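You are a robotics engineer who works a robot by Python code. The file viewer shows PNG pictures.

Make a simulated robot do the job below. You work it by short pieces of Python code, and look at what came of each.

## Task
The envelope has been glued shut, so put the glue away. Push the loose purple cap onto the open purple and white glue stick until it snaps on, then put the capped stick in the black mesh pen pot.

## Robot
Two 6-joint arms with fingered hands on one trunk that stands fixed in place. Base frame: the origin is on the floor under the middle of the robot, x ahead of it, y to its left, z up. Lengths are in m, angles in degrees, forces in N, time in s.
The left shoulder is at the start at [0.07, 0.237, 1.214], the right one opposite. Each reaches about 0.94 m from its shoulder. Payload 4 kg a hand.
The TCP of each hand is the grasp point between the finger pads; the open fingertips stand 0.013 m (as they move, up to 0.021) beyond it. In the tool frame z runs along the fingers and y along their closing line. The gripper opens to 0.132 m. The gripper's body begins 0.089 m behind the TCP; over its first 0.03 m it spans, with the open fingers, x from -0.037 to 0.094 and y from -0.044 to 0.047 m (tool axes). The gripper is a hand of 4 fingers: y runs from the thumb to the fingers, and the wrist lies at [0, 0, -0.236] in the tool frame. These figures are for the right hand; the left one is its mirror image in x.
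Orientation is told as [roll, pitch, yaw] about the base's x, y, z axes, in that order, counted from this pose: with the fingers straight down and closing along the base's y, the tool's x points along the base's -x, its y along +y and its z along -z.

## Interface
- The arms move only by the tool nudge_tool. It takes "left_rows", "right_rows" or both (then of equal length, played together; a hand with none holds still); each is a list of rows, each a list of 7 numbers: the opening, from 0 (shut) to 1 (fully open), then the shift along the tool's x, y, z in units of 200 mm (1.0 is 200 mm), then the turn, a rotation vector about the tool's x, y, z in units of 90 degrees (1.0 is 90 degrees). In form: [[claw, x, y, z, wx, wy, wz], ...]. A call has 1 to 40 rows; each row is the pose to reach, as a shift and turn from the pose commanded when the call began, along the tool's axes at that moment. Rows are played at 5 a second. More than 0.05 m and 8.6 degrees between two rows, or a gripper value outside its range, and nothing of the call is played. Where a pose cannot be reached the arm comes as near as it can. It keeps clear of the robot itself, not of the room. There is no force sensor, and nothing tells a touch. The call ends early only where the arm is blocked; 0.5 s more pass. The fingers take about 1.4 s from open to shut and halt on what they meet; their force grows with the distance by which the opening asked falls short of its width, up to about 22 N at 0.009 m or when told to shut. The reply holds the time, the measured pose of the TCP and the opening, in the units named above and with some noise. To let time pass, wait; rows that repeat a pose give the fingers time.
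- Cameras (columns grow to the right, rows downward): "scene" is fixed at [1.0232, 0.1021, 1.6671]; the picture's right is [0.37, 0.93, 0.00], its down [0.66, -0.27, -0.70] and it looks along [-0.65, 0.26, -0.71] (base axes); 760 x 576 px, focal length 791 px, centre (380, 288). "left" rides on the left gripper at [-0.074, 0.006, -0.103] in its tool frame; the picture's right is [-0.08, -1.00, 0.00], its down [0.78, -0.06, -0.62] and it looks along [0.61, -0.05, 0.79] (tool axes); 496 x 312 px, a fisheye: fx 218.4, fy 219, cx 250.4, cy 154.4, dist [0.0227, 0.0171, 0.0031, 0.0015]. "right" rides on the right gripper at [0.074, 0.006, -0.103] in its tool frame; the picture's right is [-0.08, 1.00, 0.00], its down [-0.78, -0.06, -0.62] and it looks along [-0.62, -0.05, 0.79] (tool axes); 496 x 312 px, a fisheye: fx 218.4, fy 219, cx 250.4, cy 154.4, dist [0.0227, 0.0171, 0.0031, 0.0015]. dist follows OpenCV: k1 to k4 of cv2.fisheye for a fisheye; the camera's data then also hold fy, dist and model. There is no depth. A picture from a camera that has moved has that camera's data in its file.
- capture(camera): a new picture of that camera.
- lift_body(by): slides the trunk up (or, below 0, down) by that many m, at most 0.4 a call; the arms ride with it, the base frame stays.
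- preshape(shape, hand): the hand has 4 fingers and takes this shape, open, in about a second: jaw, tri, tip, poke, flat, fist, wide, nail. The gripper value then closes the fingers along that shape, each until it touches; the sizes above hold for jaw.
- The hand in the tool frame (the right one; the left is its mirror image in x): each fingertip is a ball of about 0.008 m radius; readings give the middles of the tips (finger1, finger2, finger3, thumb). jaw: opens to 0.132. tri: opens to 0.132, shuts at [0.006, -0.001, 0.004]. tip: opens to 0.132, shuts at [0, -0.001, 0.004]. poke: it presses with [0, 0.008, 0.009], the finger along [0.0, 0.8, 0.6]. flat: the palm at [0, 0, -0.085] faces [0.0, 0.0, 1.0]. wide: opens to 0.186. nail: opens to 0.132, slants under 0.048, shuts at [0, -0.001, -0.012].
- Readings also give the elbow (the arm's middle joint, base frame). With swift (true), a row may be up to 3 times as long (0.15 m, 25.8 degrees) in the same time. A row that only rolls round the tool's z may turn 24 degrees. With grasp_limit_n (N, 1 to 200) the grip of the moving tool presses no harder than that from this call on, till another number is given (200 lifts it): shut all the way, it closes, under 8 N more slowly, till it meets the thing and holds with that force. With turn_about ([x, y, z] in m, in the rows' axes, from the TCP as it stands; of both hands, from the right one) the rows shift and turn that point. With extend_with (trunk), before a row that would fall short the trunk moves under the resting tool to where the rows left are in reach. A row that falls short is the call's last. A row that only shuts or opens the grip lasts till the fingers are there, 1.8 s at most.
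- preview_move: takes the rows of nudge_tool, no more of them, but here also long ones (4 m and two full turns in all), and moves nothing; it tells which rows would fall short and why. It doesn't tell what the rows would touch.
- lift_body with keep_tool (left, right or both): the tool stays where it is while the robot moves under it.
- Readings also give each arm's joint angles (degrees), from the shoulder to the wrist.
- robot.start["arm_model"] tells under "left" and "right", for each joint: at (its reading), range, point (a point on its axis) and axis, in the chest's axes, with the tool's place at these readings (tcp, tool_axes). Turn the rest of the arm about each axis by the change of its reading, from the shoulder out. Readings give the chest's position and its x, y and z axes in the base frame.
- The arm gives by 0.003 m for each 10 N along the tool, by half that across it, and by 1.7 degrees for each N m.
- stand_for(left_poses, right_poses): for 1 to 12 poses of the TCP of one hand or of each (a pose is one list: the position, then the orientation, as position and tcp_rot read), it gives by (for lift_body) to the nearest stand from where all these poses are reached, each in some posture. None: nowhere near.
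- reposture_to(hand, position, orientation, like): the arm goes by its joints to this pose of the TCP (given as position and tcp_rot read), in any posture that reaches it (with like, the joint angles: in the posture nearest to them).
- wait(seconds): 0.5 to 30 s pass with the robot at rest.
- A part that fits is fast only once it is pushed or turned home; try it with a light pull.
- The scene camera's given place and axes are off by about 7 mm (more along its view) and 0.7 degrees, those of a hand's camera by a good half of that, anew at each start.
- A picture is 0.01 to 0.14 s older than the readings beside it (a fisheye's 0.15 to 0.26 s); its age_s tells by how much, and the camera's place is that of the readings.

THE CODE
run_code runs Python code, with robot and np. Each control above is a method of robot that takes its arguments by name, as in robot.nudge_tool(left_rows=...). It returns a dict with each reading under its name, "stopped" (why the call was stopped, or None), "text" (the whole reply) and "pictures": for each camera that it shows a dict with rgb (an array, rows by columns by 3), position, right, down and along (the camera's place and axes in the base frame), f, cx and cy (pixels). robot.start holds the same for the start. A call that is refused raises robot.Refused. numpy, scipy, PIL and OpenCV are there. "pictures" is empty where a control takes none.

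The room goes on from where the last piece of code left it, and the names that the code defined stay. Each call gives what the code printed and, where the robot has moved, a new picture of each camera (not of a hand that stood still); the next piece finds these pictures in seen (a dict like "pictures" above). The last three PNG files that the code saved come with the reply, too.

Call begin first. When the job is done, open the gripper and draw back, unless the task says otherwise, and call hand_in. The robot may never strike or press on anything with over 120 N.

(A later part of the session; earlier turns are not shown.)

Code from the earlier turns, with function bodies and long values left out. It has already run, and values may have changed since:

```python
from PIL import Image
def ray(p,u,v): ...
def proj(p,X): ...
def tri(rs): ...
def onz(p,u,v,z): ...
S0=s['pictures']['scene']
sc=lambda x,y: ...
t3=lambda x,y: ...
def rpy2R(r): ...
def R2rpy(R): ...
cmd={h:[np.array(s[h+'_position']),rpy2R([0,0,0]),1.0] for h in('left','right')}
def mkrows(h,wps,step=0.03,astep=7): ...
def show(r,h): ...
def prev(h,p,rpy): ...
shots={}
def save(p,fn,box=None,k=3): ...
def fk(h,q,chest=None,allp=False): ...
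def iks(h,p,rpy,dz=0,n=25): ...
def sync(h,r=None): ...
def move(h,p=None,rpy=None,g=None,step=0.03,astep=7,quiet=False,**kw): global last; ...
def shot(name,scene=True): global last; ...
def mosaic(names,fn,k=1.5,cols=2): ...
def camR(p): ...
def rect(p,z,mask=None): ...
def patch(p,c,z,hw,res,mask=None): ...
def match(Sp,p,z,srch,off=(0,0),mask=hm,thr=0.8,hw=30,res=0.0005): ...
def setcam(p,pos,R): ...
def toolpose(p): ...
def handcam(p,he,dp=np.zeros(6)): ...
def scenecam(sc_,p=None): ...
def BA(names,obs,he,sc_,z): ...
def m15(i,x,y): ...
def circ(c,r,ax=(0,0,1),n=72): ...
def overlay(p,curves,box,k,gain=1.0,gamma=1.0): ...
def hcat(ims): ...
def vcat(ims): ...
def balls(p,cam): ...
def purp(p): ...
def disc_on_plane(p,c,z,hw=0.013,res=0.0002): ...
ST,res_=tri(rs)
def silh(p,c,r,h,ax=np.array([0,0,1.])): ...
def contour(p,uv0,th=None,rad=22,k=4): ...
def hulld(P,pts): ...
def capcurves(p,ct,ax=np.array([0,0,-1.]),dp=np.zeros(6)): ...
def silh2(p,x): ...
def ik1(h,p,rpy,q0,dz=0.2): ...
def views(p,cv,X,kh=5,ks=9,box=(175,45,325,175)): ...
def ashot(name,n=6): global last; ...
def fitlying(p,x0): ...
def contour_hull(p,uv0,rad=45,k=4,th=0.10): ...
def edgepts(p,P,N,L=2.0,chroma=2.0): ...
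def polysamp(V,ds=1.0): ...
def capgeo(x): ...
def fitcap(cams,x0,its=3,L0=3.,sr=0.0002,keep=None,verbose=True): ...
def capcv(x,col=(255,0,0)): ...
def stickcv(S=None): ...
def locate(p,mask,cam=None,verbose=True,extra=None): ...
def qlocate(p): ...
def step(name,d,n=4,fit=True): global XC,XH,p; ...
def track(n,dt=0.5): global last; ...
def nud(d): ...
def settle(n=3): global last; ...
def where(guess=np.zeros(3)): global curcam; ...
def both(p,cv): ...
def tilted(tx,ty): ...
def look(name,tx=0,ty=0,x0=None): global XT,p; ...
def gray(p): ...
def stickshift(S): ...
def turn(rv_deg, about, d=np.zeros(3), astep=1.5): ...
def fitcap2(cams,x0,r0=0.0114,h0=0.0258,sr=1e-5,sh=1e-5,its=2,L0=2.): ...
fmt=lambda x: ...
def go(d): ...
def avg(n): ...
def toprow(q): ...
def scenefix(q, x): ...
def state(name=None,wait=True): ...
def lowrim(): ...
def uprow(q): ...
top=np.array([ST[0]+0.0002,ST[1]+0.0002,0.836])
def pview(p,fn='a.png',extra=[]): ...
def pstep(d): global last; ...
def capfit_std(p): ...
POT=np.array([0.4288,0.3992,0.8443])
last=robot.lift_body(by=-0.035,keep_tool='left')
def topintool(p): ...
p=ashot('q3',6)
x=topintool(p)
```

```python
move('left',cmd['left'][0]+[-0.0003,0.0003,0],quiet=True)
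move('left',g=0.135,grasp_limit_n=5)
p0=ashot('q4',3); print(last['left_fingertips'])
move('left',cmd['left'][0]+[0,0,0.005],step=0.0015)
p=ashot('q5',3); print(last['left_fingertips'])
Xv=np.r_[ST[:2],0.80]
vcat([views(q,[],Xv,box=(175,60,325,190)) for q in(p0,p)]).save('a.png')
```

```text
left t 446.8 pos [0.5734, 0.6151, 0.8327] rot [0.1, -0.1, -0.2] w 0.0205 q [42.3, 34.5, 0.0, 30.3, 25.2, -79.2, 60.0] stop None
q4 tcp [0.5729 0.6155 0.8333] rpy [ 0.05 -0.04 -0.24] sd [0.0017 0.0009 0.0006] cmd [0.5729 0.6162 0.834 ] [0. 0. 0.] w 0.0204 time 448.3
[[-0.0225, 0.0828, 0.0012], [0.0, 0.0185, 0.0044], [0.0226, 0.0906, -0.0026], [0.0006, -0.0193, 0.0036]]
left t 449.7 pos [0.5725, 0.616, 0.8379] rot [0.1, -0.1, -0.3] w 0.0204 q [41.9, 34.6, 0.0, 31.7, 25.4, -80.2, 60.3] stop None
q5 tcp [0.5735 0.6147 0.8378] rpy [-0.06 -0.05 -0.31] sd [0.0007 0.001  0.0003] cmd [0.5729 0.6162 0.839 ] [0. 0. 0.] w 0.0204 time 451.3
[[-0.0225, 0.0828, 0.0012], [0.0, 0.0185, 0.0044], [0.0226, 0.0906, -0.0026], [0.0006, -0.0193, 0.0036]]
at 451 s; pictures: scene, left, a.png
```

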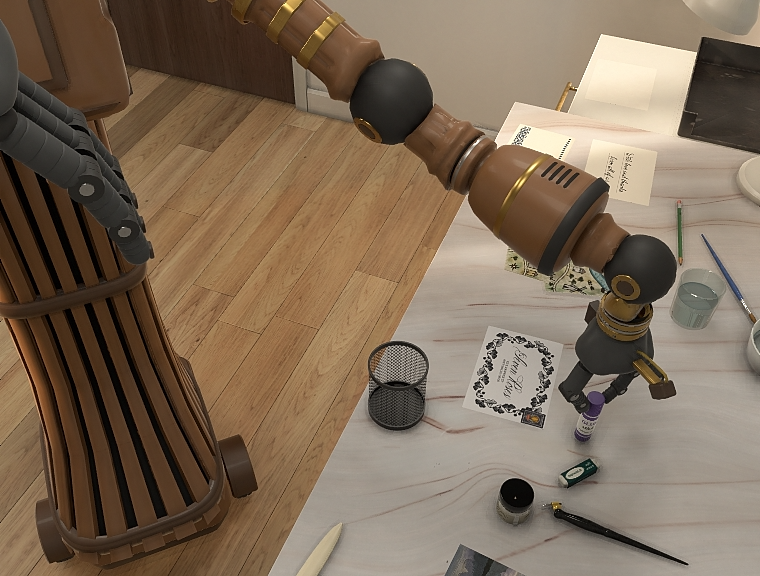

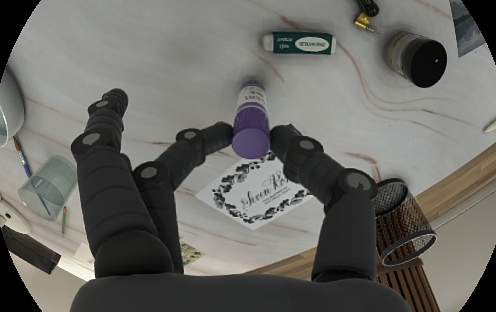

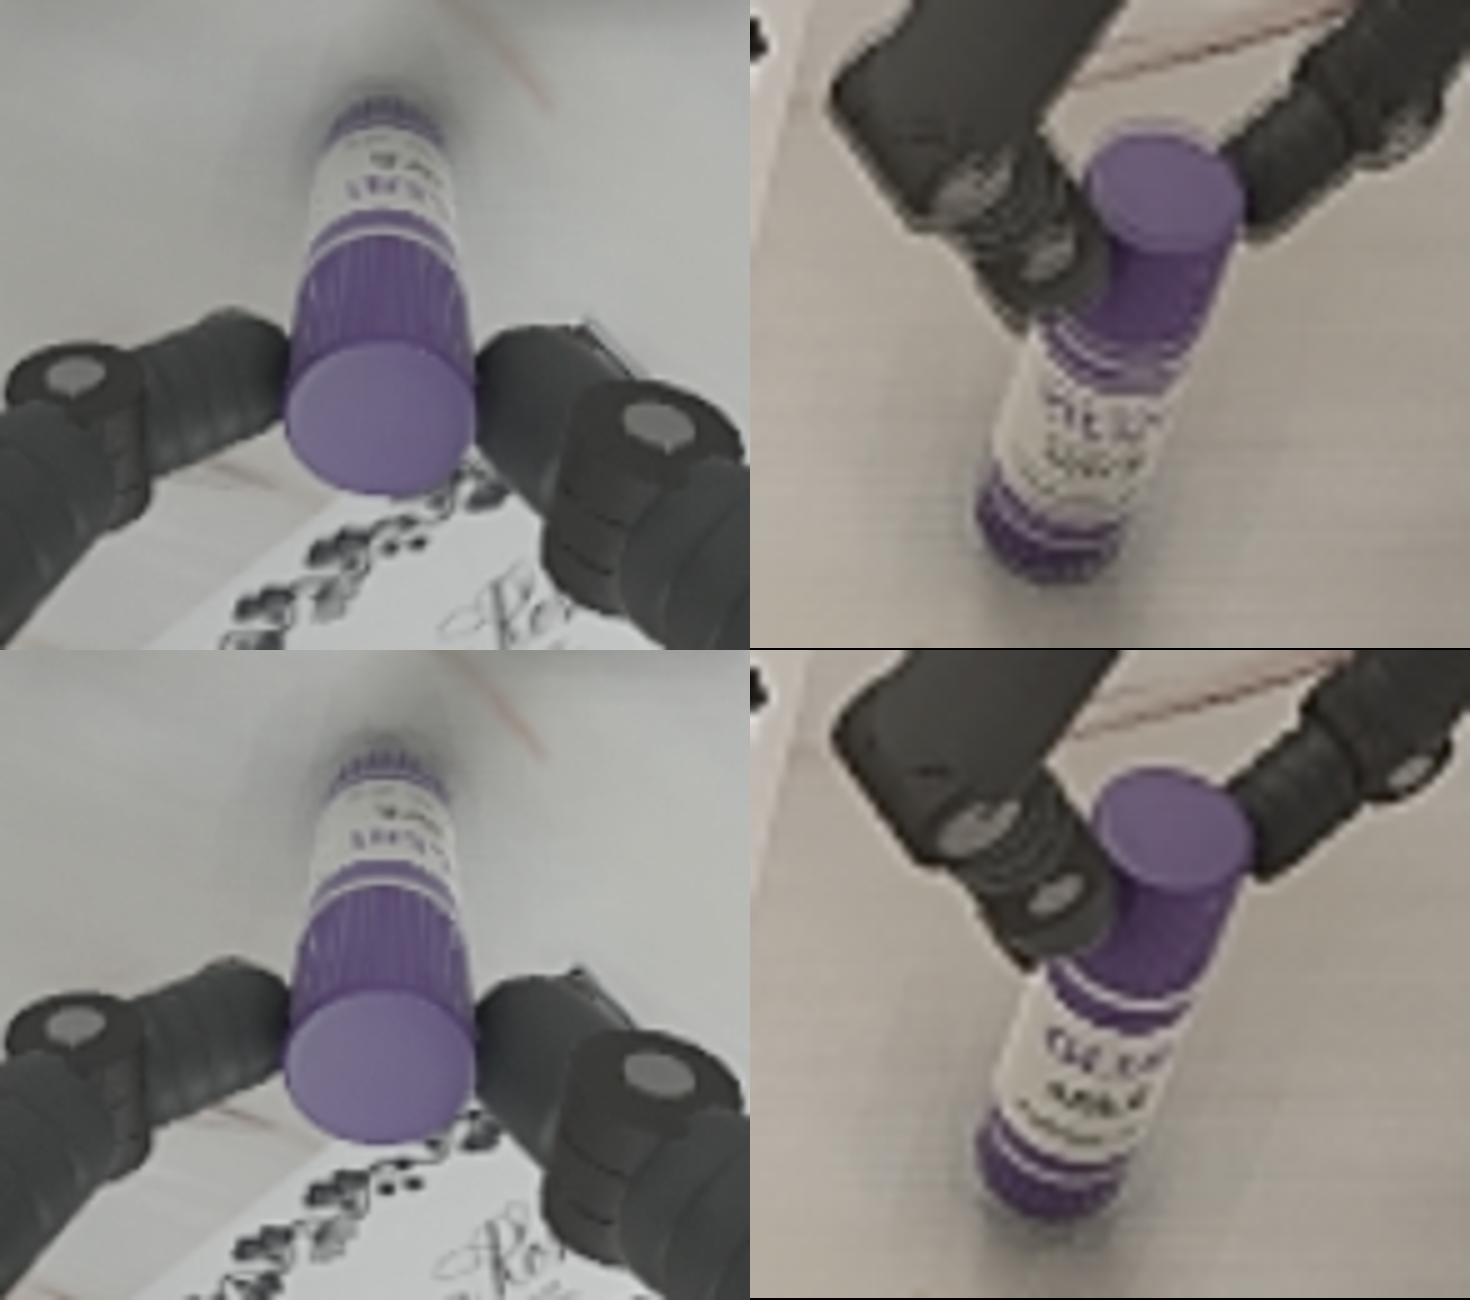

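```python
move('left',cmd['left'][0]+[0,0,0.012],step=0.004)
robot.wait(seconds=5)
p=ashot('q6',3)
vcat([views(q,[],Xv,box=(175,60,325,190)) for q in(shots['q5'],p)]).save('a.png')
c=p['cam']
for nm,uv,xx_ in (('f dist',(190,135),-0.009),('f mid',(150,173),-0.010),('t dist',(306,144.5),-0.010),('t mid',(355,181),-0.012),('f dist outer',(176.5,136),-0.009),('t dist outer',(324,149),-0.010),('t mid outer',(374,186),-0.012)):
    o,d=ray(c,*uv); o=p['R'].T@(o-p['t']); d=p['R'].T@d; print(nm,o+d*(xx_-o[0])/d[0])
```

```text
left t 452.2 pos [0.5729, 0.6144, 0.8517] rot [-0.1, 0.0, -0.2] w 0.0204 q [40.3, 35.4, 0.0, 36.1, 26.4, -83.0, 61.6] stop None
q6 tcp [0.5728 0.6155 0.8509] rpy [-0.08  0.01 -0.3 ] sd [0.0001 0.0006 0.0009] cmd [0.5729 0.6162 0.851 ] [0. 0. 0.] w 0.0203 time 458.8
f dist [-0.009   0.033  -0.0107]
f mid [-0.01    0.0437 -0.0423]
t dist [-0.01   -0.0279 -0.0143]
t mid [-0.012  -0.0447 -0.0425]
f dist outer [-0.009   0.04   -0.0123]
t dist outer [-0.01   -0.0372 -0.0172]
t mid outer [-0.012  -0.0537 -0.0455]
at 459 s; pictures: scene, left, a.png
```

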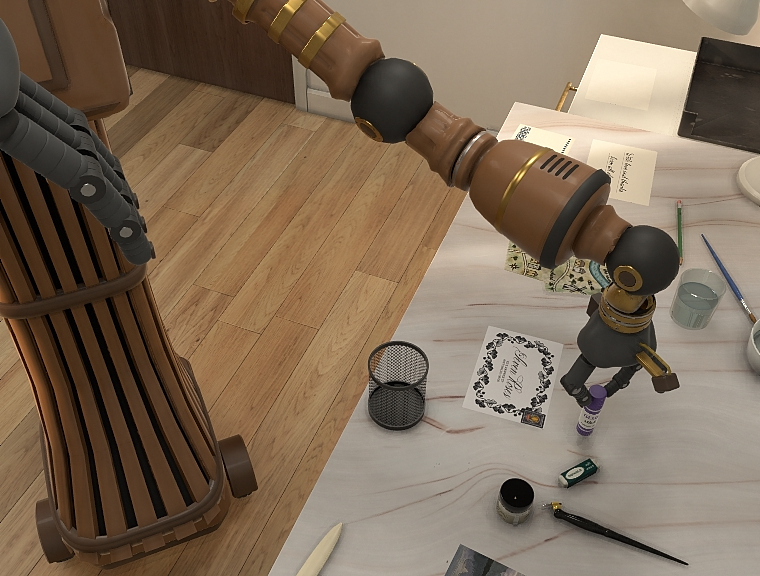

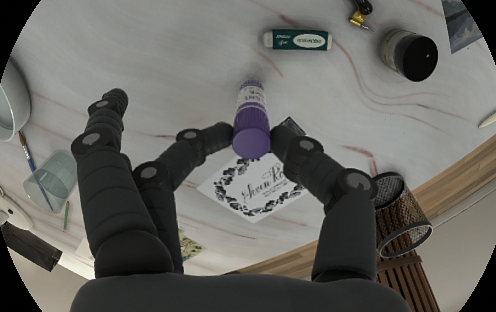

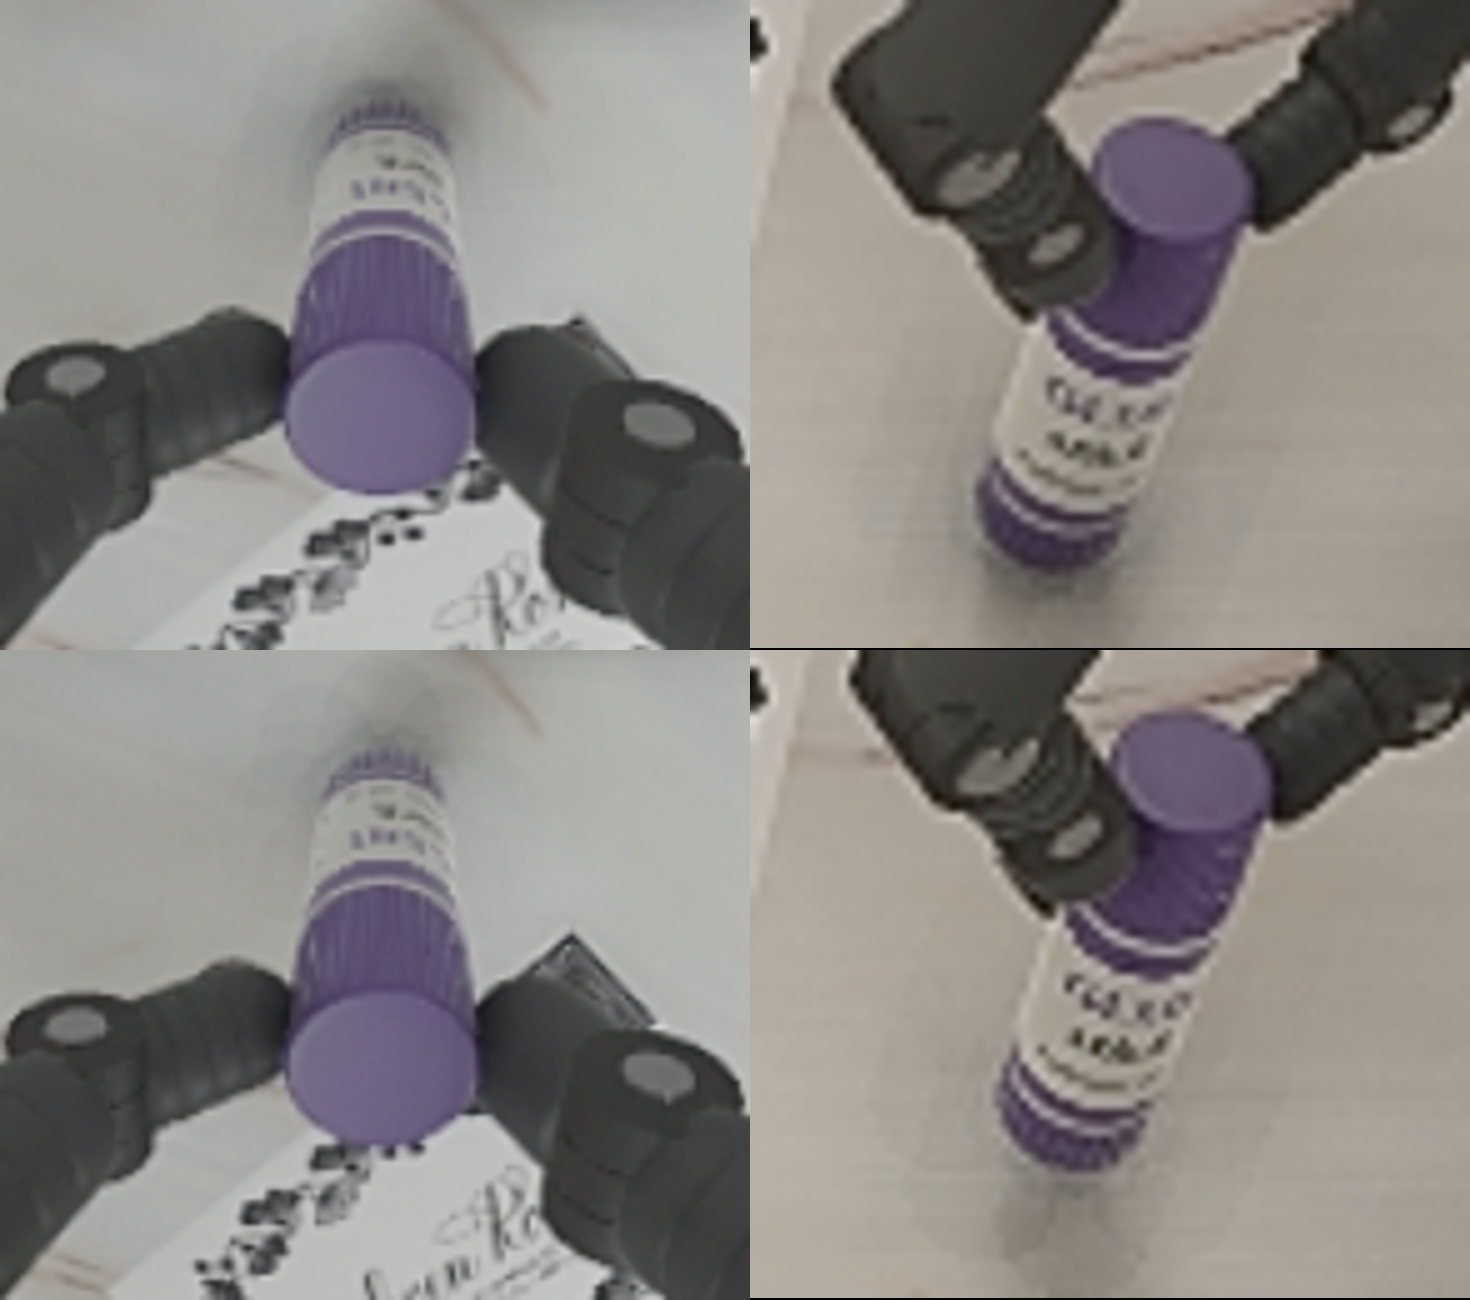

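```python
move('left',[0.50,0.49,0.885],step=0.010)
move('left',[0.485,0.465,0.95],step=0.010)
move('left',[0.4288,0.3975,0.95],step=0.008)
p=ashot('r1',4)
pc=[circ(POT+[0,0,0.0015],0.037),(circ([*POT[:2],0.753],0.037),(0,255,0))]
bot=p['t']+p['R']@np.array([0,0,0.0833]); cv=pc+[(circ(bot,0.0113,n=30),(0,200,255))]
hcat([overlay(p['cam'],cv,(170,10,330,170),5,gamma=.7),overlay(p['scene'],cv,(340,280,470,440),5)]).save('a.png')
```

```text
left t 462.3 pos [0.4975, 0.4906, 0.8871] rot [-0.3, 0.1, -0.2] w 0.0203 q [11.8, 38.5, 0.0, 87.1, 38.4, -99.6, 88.0] stop None
left t 464.4 pos [0.4854, 0.4646, 0.9496] rot [-0.3, 0.1, -0.2] w 0.0203 q [11.2, 42.5, 0.0, 98.5, 44.2, -107.5, 95.9] stop None
left t 467.0 pos [0.4278, 0.3982, 0.9516] rot [-0.2, 0.1, -0.2] w 0.0203 q [1.5, 41.8, 0.0, 114.9, 45.3, -109.8, 107.3] stop None
r1 tcp [0.4298 0.3977 0.9512] rpy [-0.3   0.15 -0.2 ] sd [0.0015 0.0005 0.0006] cmd [0.4288 0.3975 0.95  ] [0. 0. 0.] w 0.0203 time 469.0
at 469 s; pictures: scene, left, a.png
```

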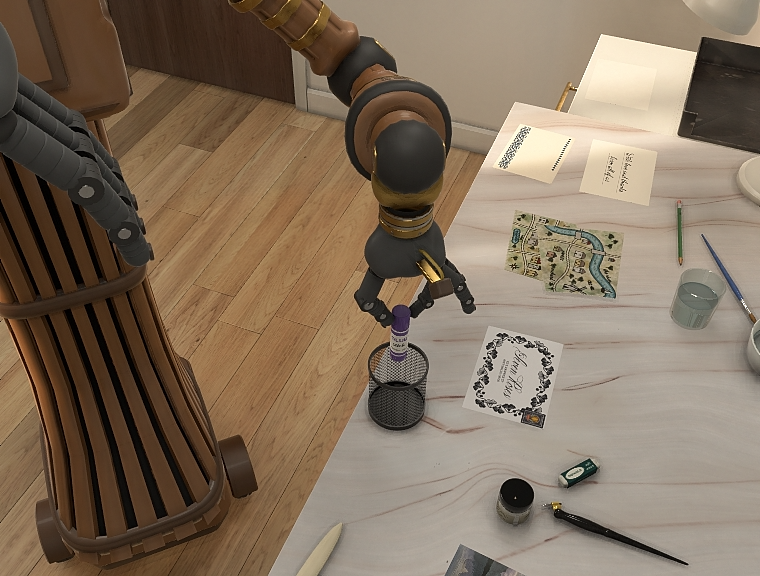

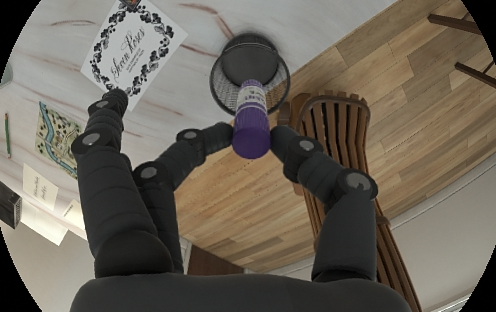

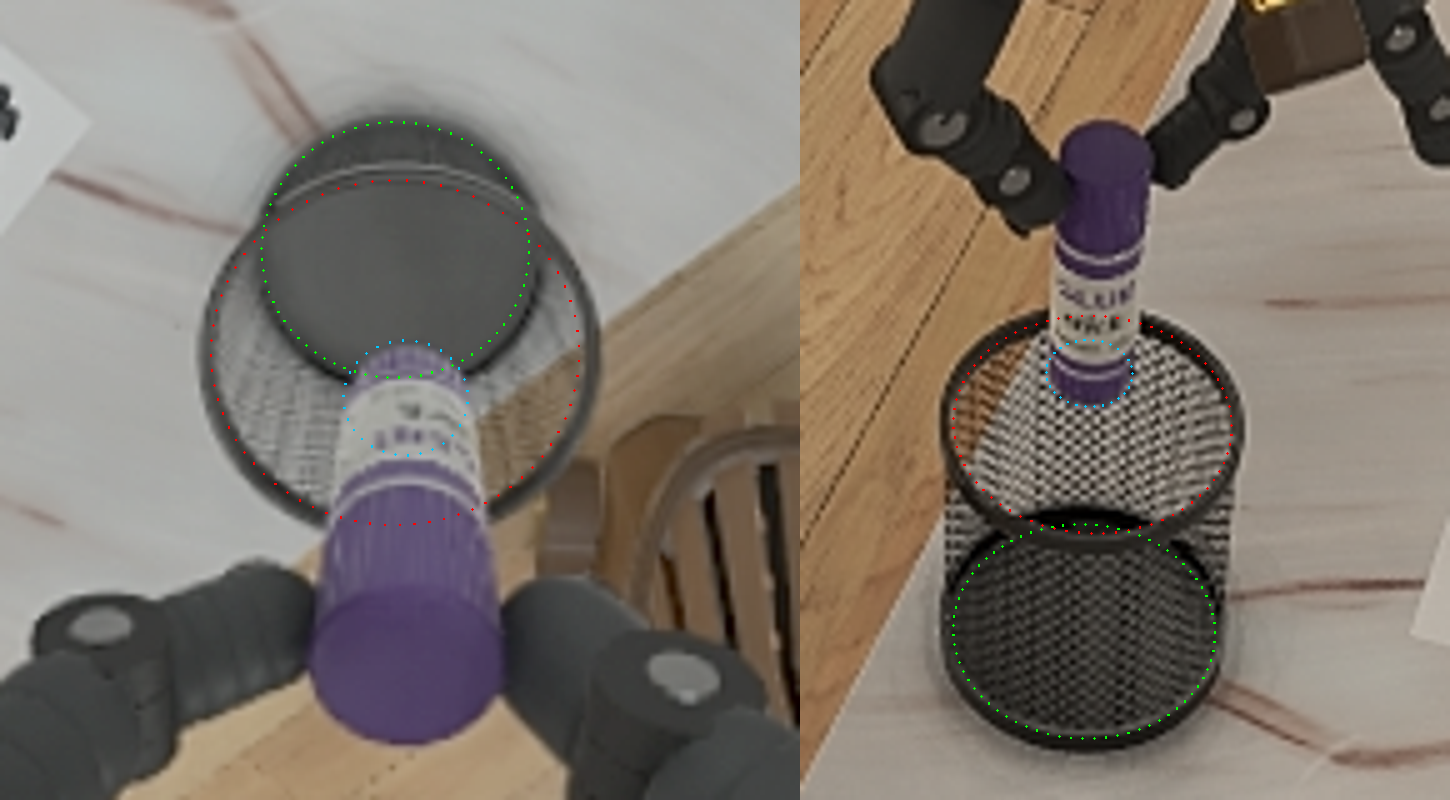

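```python
move('left',[0.4285,0.3968,0.87],step=0.008)
move('left',[0.4285,0.3968,0.853],step=0.004)
p=ashot('r2',4)
def potview(p):
    bot=p['t']+p['R']@np.array([0,0,0.0833]); cv=pc+[(circ(bot,0.0113,n=30),(0,200,255))]
    hcat([overlay(p['cam'],cv,(150,40,350,220),4,gamma=.6),overlay(p['scene'],cv,(350,320,450,440),6,gamma=.7)]).save('a.png')
potview(p)
```

```text
left t 472.4 pos [0.4274, 0.3969, 0.8724] rot [-0.3, 0.1, -0.2] w 0.0203 q [-2.3, 34.0, 0.0, 107.4, 35.1, -102.2, 99.8] stop None
left t 473.9 pos [0.4271, 0.3954, 0.8537] rot [-0.3, 0.1, -0.2] w 0.0203 q [-2.6, 32.5, 0.0, 105.2, 33.3, -100.3, 98.1] stop None
r2 tcp [0.4272 0.3958 0.8536] rpy [-0.31  0.14 -0.2 ] sd [0.0009 0.0007 0.0003] cmd [0.4285 0.3968 0.853 ] [0. 0. 0.] w 0.0203 time 476.0
at 476 s; pictures: scene, left, a.png
```

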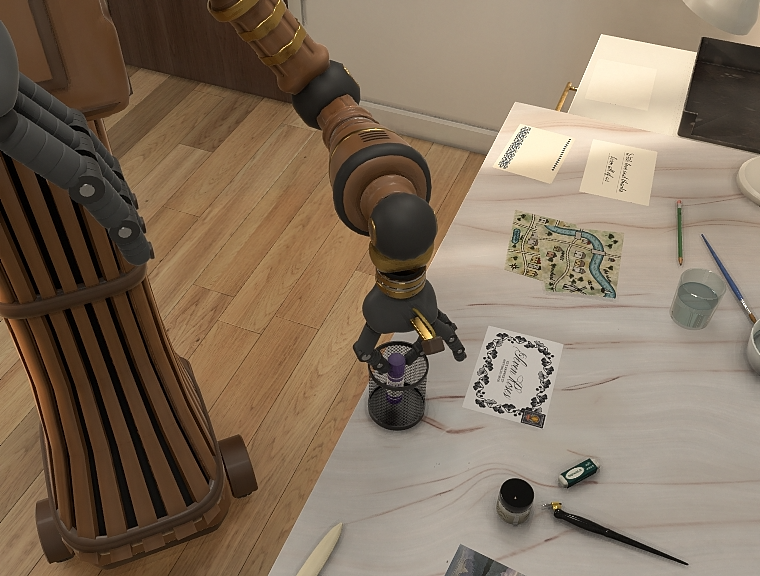

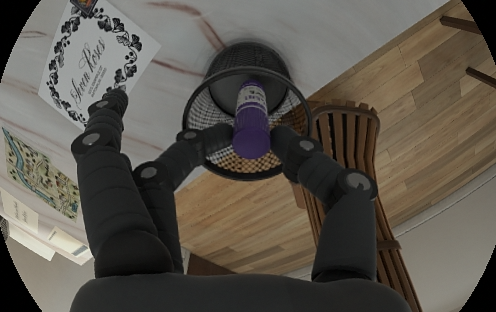

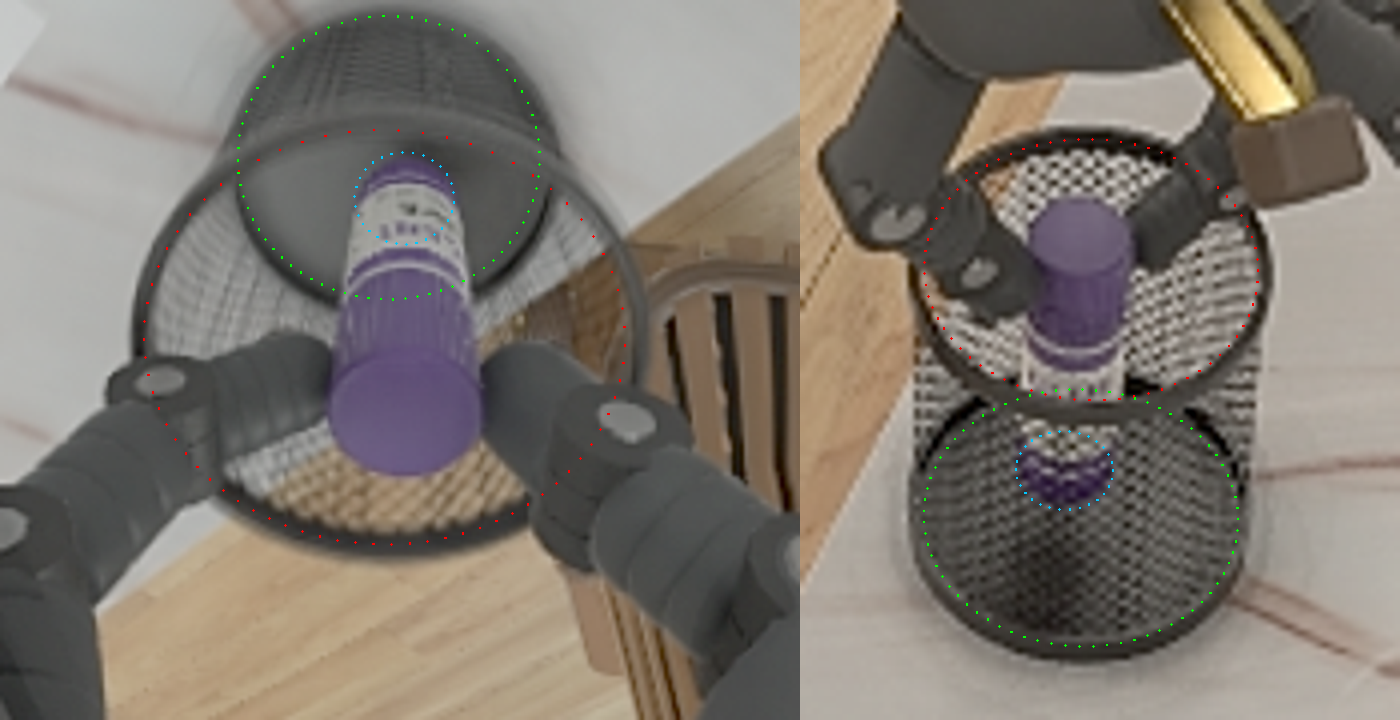

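```python
move('left',cmd['left'][0]+[0.001,0.0006,-0.007],step=0.002)
p=ashot('r3',2)
move('left',g=0.205)
robot.wait(seconds=1)
p=ashot('r4',2); potview(p)
```

```text
left t 477.3 pos [0.4292, 0.3968, 0.8489] rot [-0.2, 0.1, -0.2] w 0.0203 q [-2.6, 32.1, 0.0, 104.3, 32.8, -99.6, 97.6] stop None
r3 tcp [0.4291 0.3973 0.8481] rpy [-0.33  0.11 -0.1 ] sd [0.0002 0.0001 0.0009] cmd [0.4295 0.3974 0.846 ] [0. 0. 0.] w 0.0203 time 478.3
left t 479.4 pos [0.4291, 0.3971, 0.849] rot [-0.3, 0.1, -0.1] w 0.0263 q [-2.6, 32.1, 0.0, 104.3, 32.8, -99.6, 97.6] stop None
r4 tcp [0.4292 0.3968 0.8485] rpy [-0.27  0.09 -0.22] sd [0.0001 0.0001 0.0005] cmd [0.4295 0.3974 0.846 ] [0. 0. 0.] w 0.0273 time 481.4
at 481 s; pictures: scene, left, a.png
```

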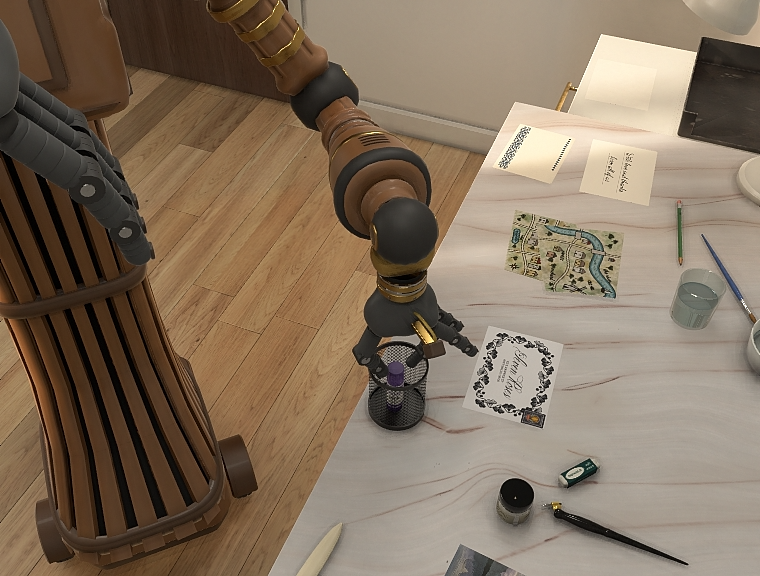

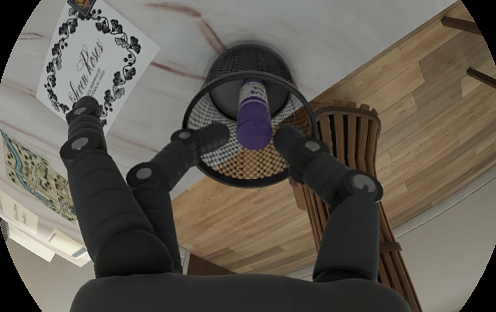

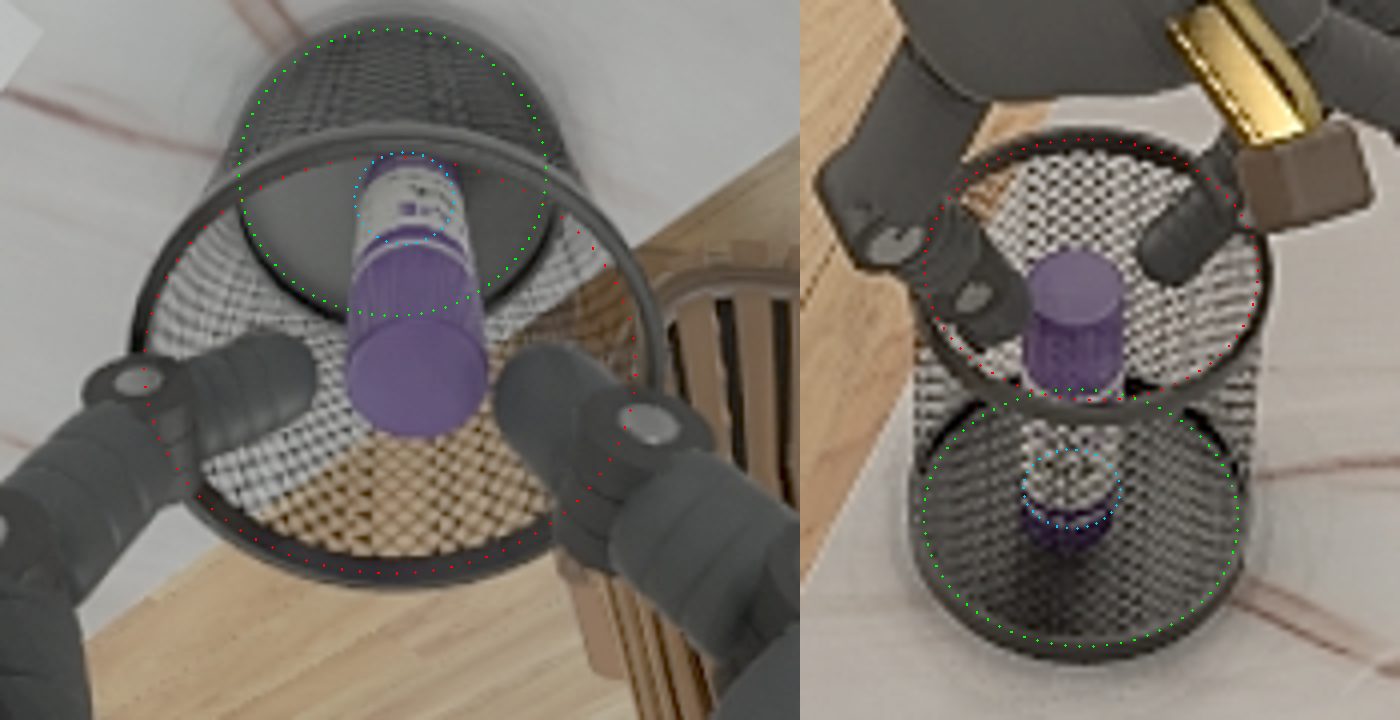

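```python
move('left',cmd['left'][0]+[0,0,0.02],step=0.004)
move('left',[0.44,0.40,0.92],step=0.012)
last=robot.preshape(shape='jaw',hand='left'); cmd['left'][2]=1.0
move('left',[0.45,0.40,0.92],g=1.0)
p=ashot('z1',1); u=proj(p['cam'],[0.429,0.398,0.81]).astype(int)
A=overlay(p['cam'],[],(u[0]-65,u[1]-65,u[0]+65,u[1]+65),5.5,gamma=.7)
move('left',[0.46,0.56,1.01],[0,-20,0],step=0.02,astep=5)
robot.wait(seconds=3)
p=ashot('z2',3)
hcat([A,overlay(p['scene'],[],(355,330,445,440),6.5,gamma=.7)]).save('a.png')
D=np.abs(p['scene']['rgb'].astype(int)-S0['rgb'].astype(int)).max(2)
hcat([Image.fromarray(S0['rgb']),Image.fromarray(np.clip(D*3,0,255).astype(np.uint8)).convert('RGB')]).save('b.png')
```

```text
left t 483.1 pos [0.4297, 0.398, 0.8657] rot [-0.3, 0.1, -0.1] w 0.025 q [-2.1, 33.8, 0.0, 106.5, 34.8, -101.6, 99.2] stop None
left t 484.5 pos [0.438, 0.3989, 0.9222] rot [-0.2, 0.1, -0.2] w 0.025 q [1.8, 37.6, 0.0, 110.4, 40.1, -107.8, 102.8] stop None
left t 486.7 pos [0.447, 0.3996, 0.9215] rot [-0.3, 0.1, -0.2] w 0.1319 q [3.5, 36.5, 0.0, 109.0, 39.0, -108.7, 101.6] stop None
z1 tcp [0.4479 0.4001 0.9215] rpy [-0.3   0.09 -0.19] sd [0.0006 0.0002 0.0005] cmd [0.45 0.4  0.92] [0. 0. 0.] w 0.1319 time 487.2
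left t 489.2 pos [0.456, 0.5096, 0.9802] rot [-0.3, -13.3, 0.1] w 0.1319 q [-24.5, 90.2, 0.0, 109.6, 75.8, -54.6, 114.2] stop None
  NOTE ["left hand out of reach, approached as far as the arm can: row 7 (row 7: the arm can't take that pose from this posture; short by 0.006 m and 1.0 degrees)"]
Traceback (most recent call last):
  File "code80", line 7, in <module>
    move('left',[0.46,0.56,1.01],[0,-20,0],step=0.02,astep=5)
    ~~~~^^^^^^^^^^^^^^^^^^^^^^^^^^^^^^^^^^^^^^^^^^^^^^^^^^^^^
  File "code9", line 13, in move
    sync(h,r); raise RuntimeError('short or stopped: '+str(r['stopped']))
               ^^^^^^^^^^^^^^^^^^^^^^^^^^^^^^^^^^^^^^^^^^^^^^^^^^^^^^^^^^
RuntimeError: short or stopped: None
at 489 s; pictures: scene, left
```

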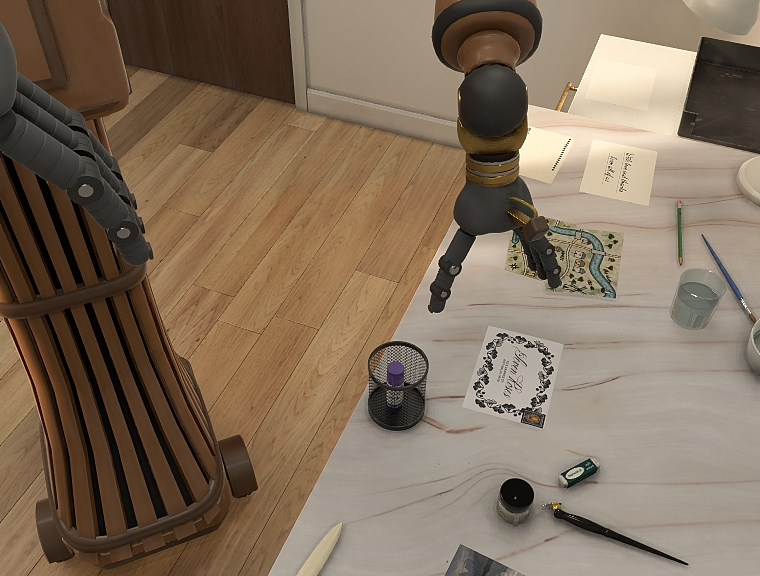

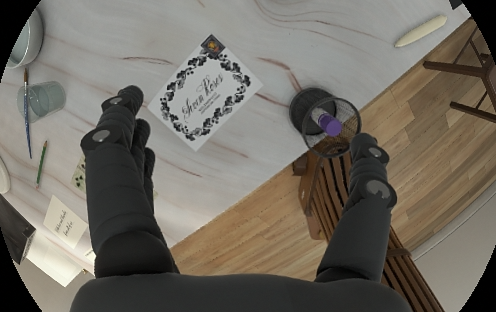

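```python
last=robot.lift_body(by=0.08); sync('left')
robot.wait(seconds=3)
p=ashot('z2',3)
hcat([A,overlay(p['scene'],[],(355,330,445,440),6.5,gamma=.7)]).save('a.png')
D=np.abs(p['scene']['rgb'].astype(int)-S0['rgb'].astype(int)).max(2)
hcat([Image.fromarray(p['scene']['rgb']),Image.fromarray(np.clip(D*3,0,255).astype(np.uint8)).convert('RGB')]).save('b.png')
```

```text
z2 tcp [0.4575 0.5086 1.0603] rpy [ -0.31 -13.27   0.09] sd [0.0007 0.0006 0.    ] cmd [0.4568 0.5093 1.0598] [ -0.3 -13.3   0.1] w 0.1319 time 495.2
at 495 s; pictures: scene, right, left, a.png, b.png
```

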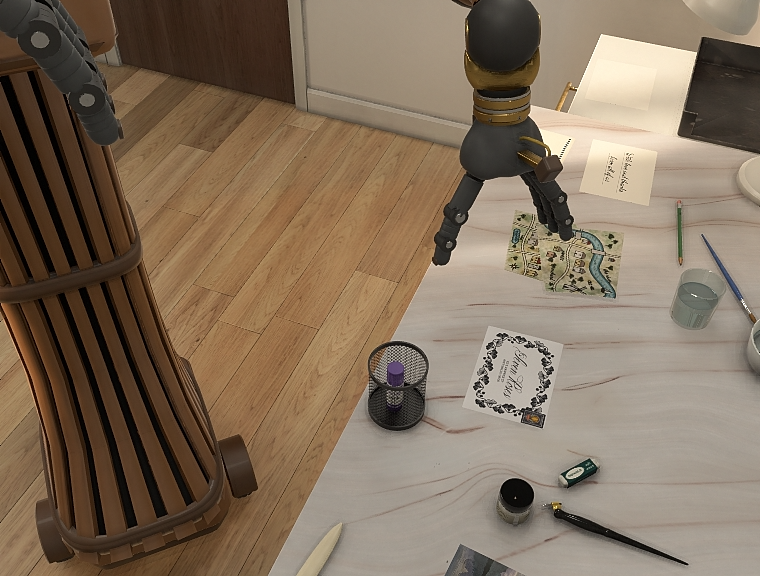

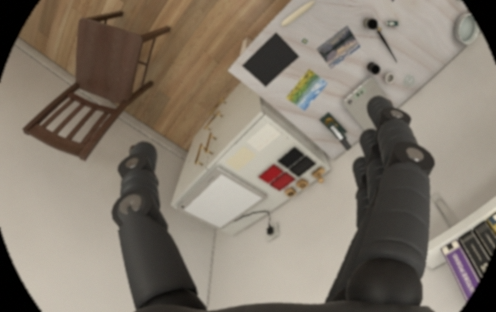

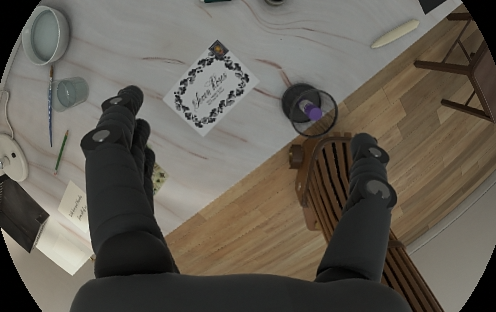

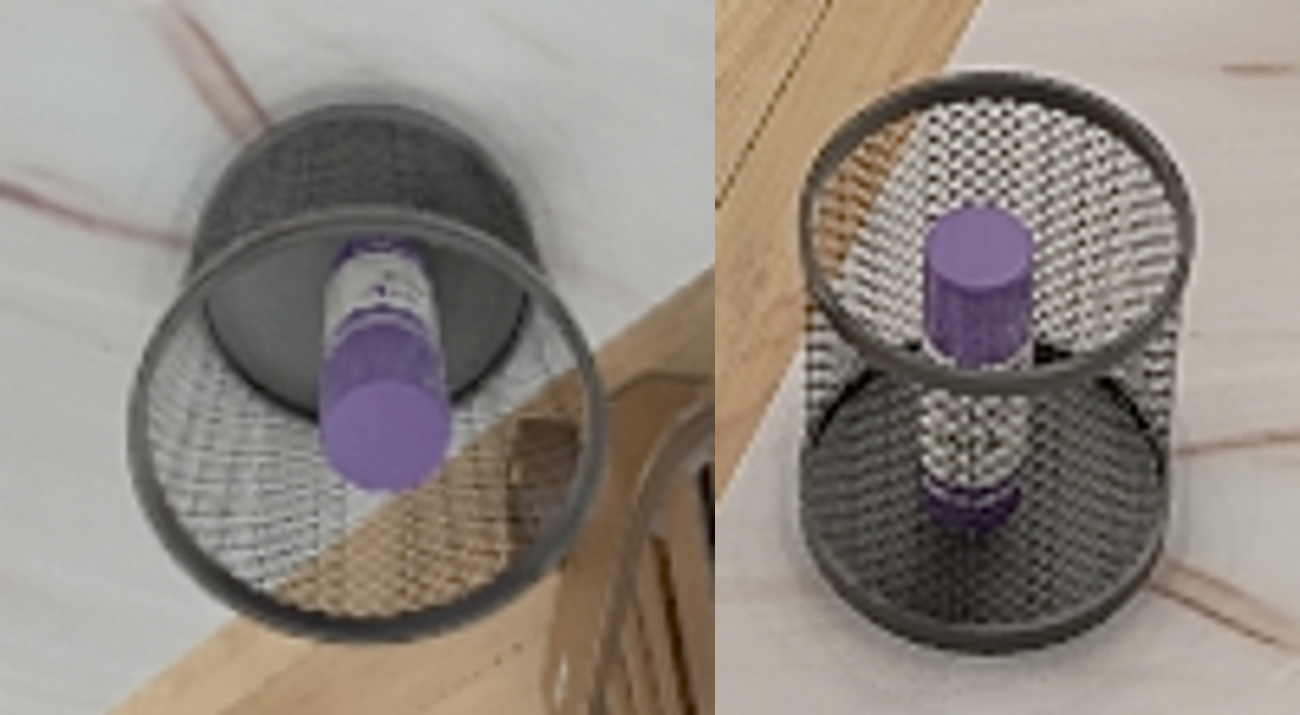

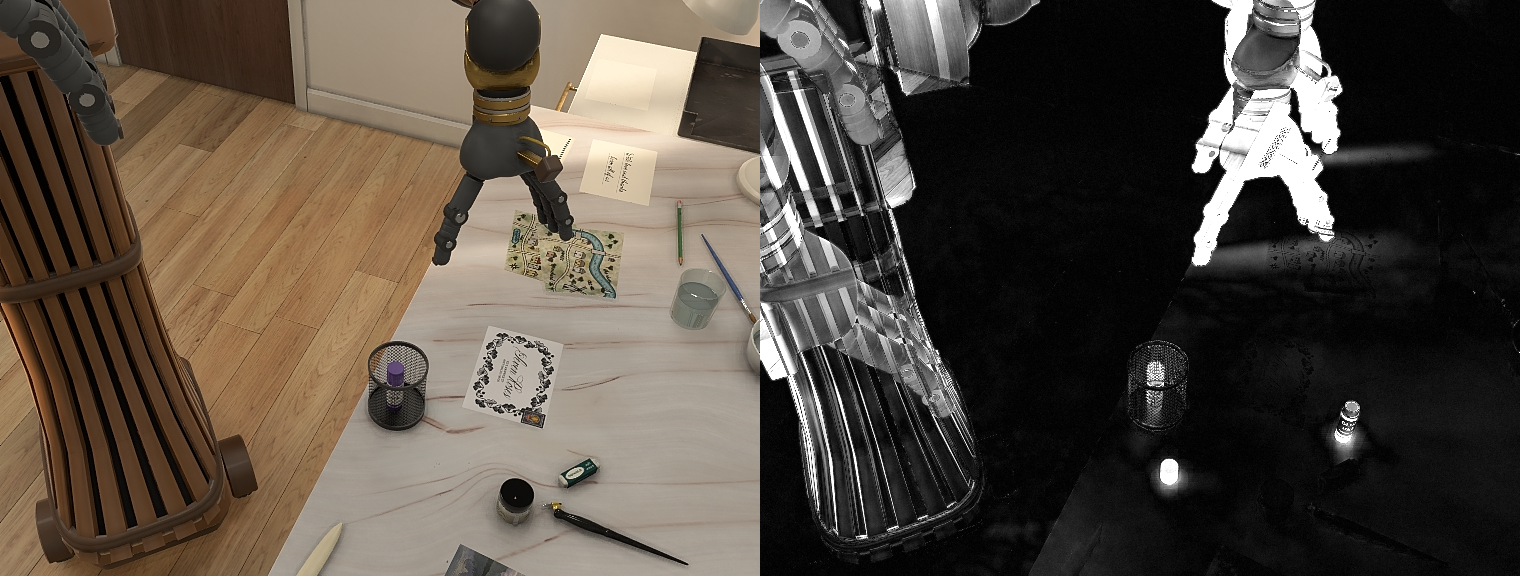

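Request:
hand_in()

```text
Handed in.
```

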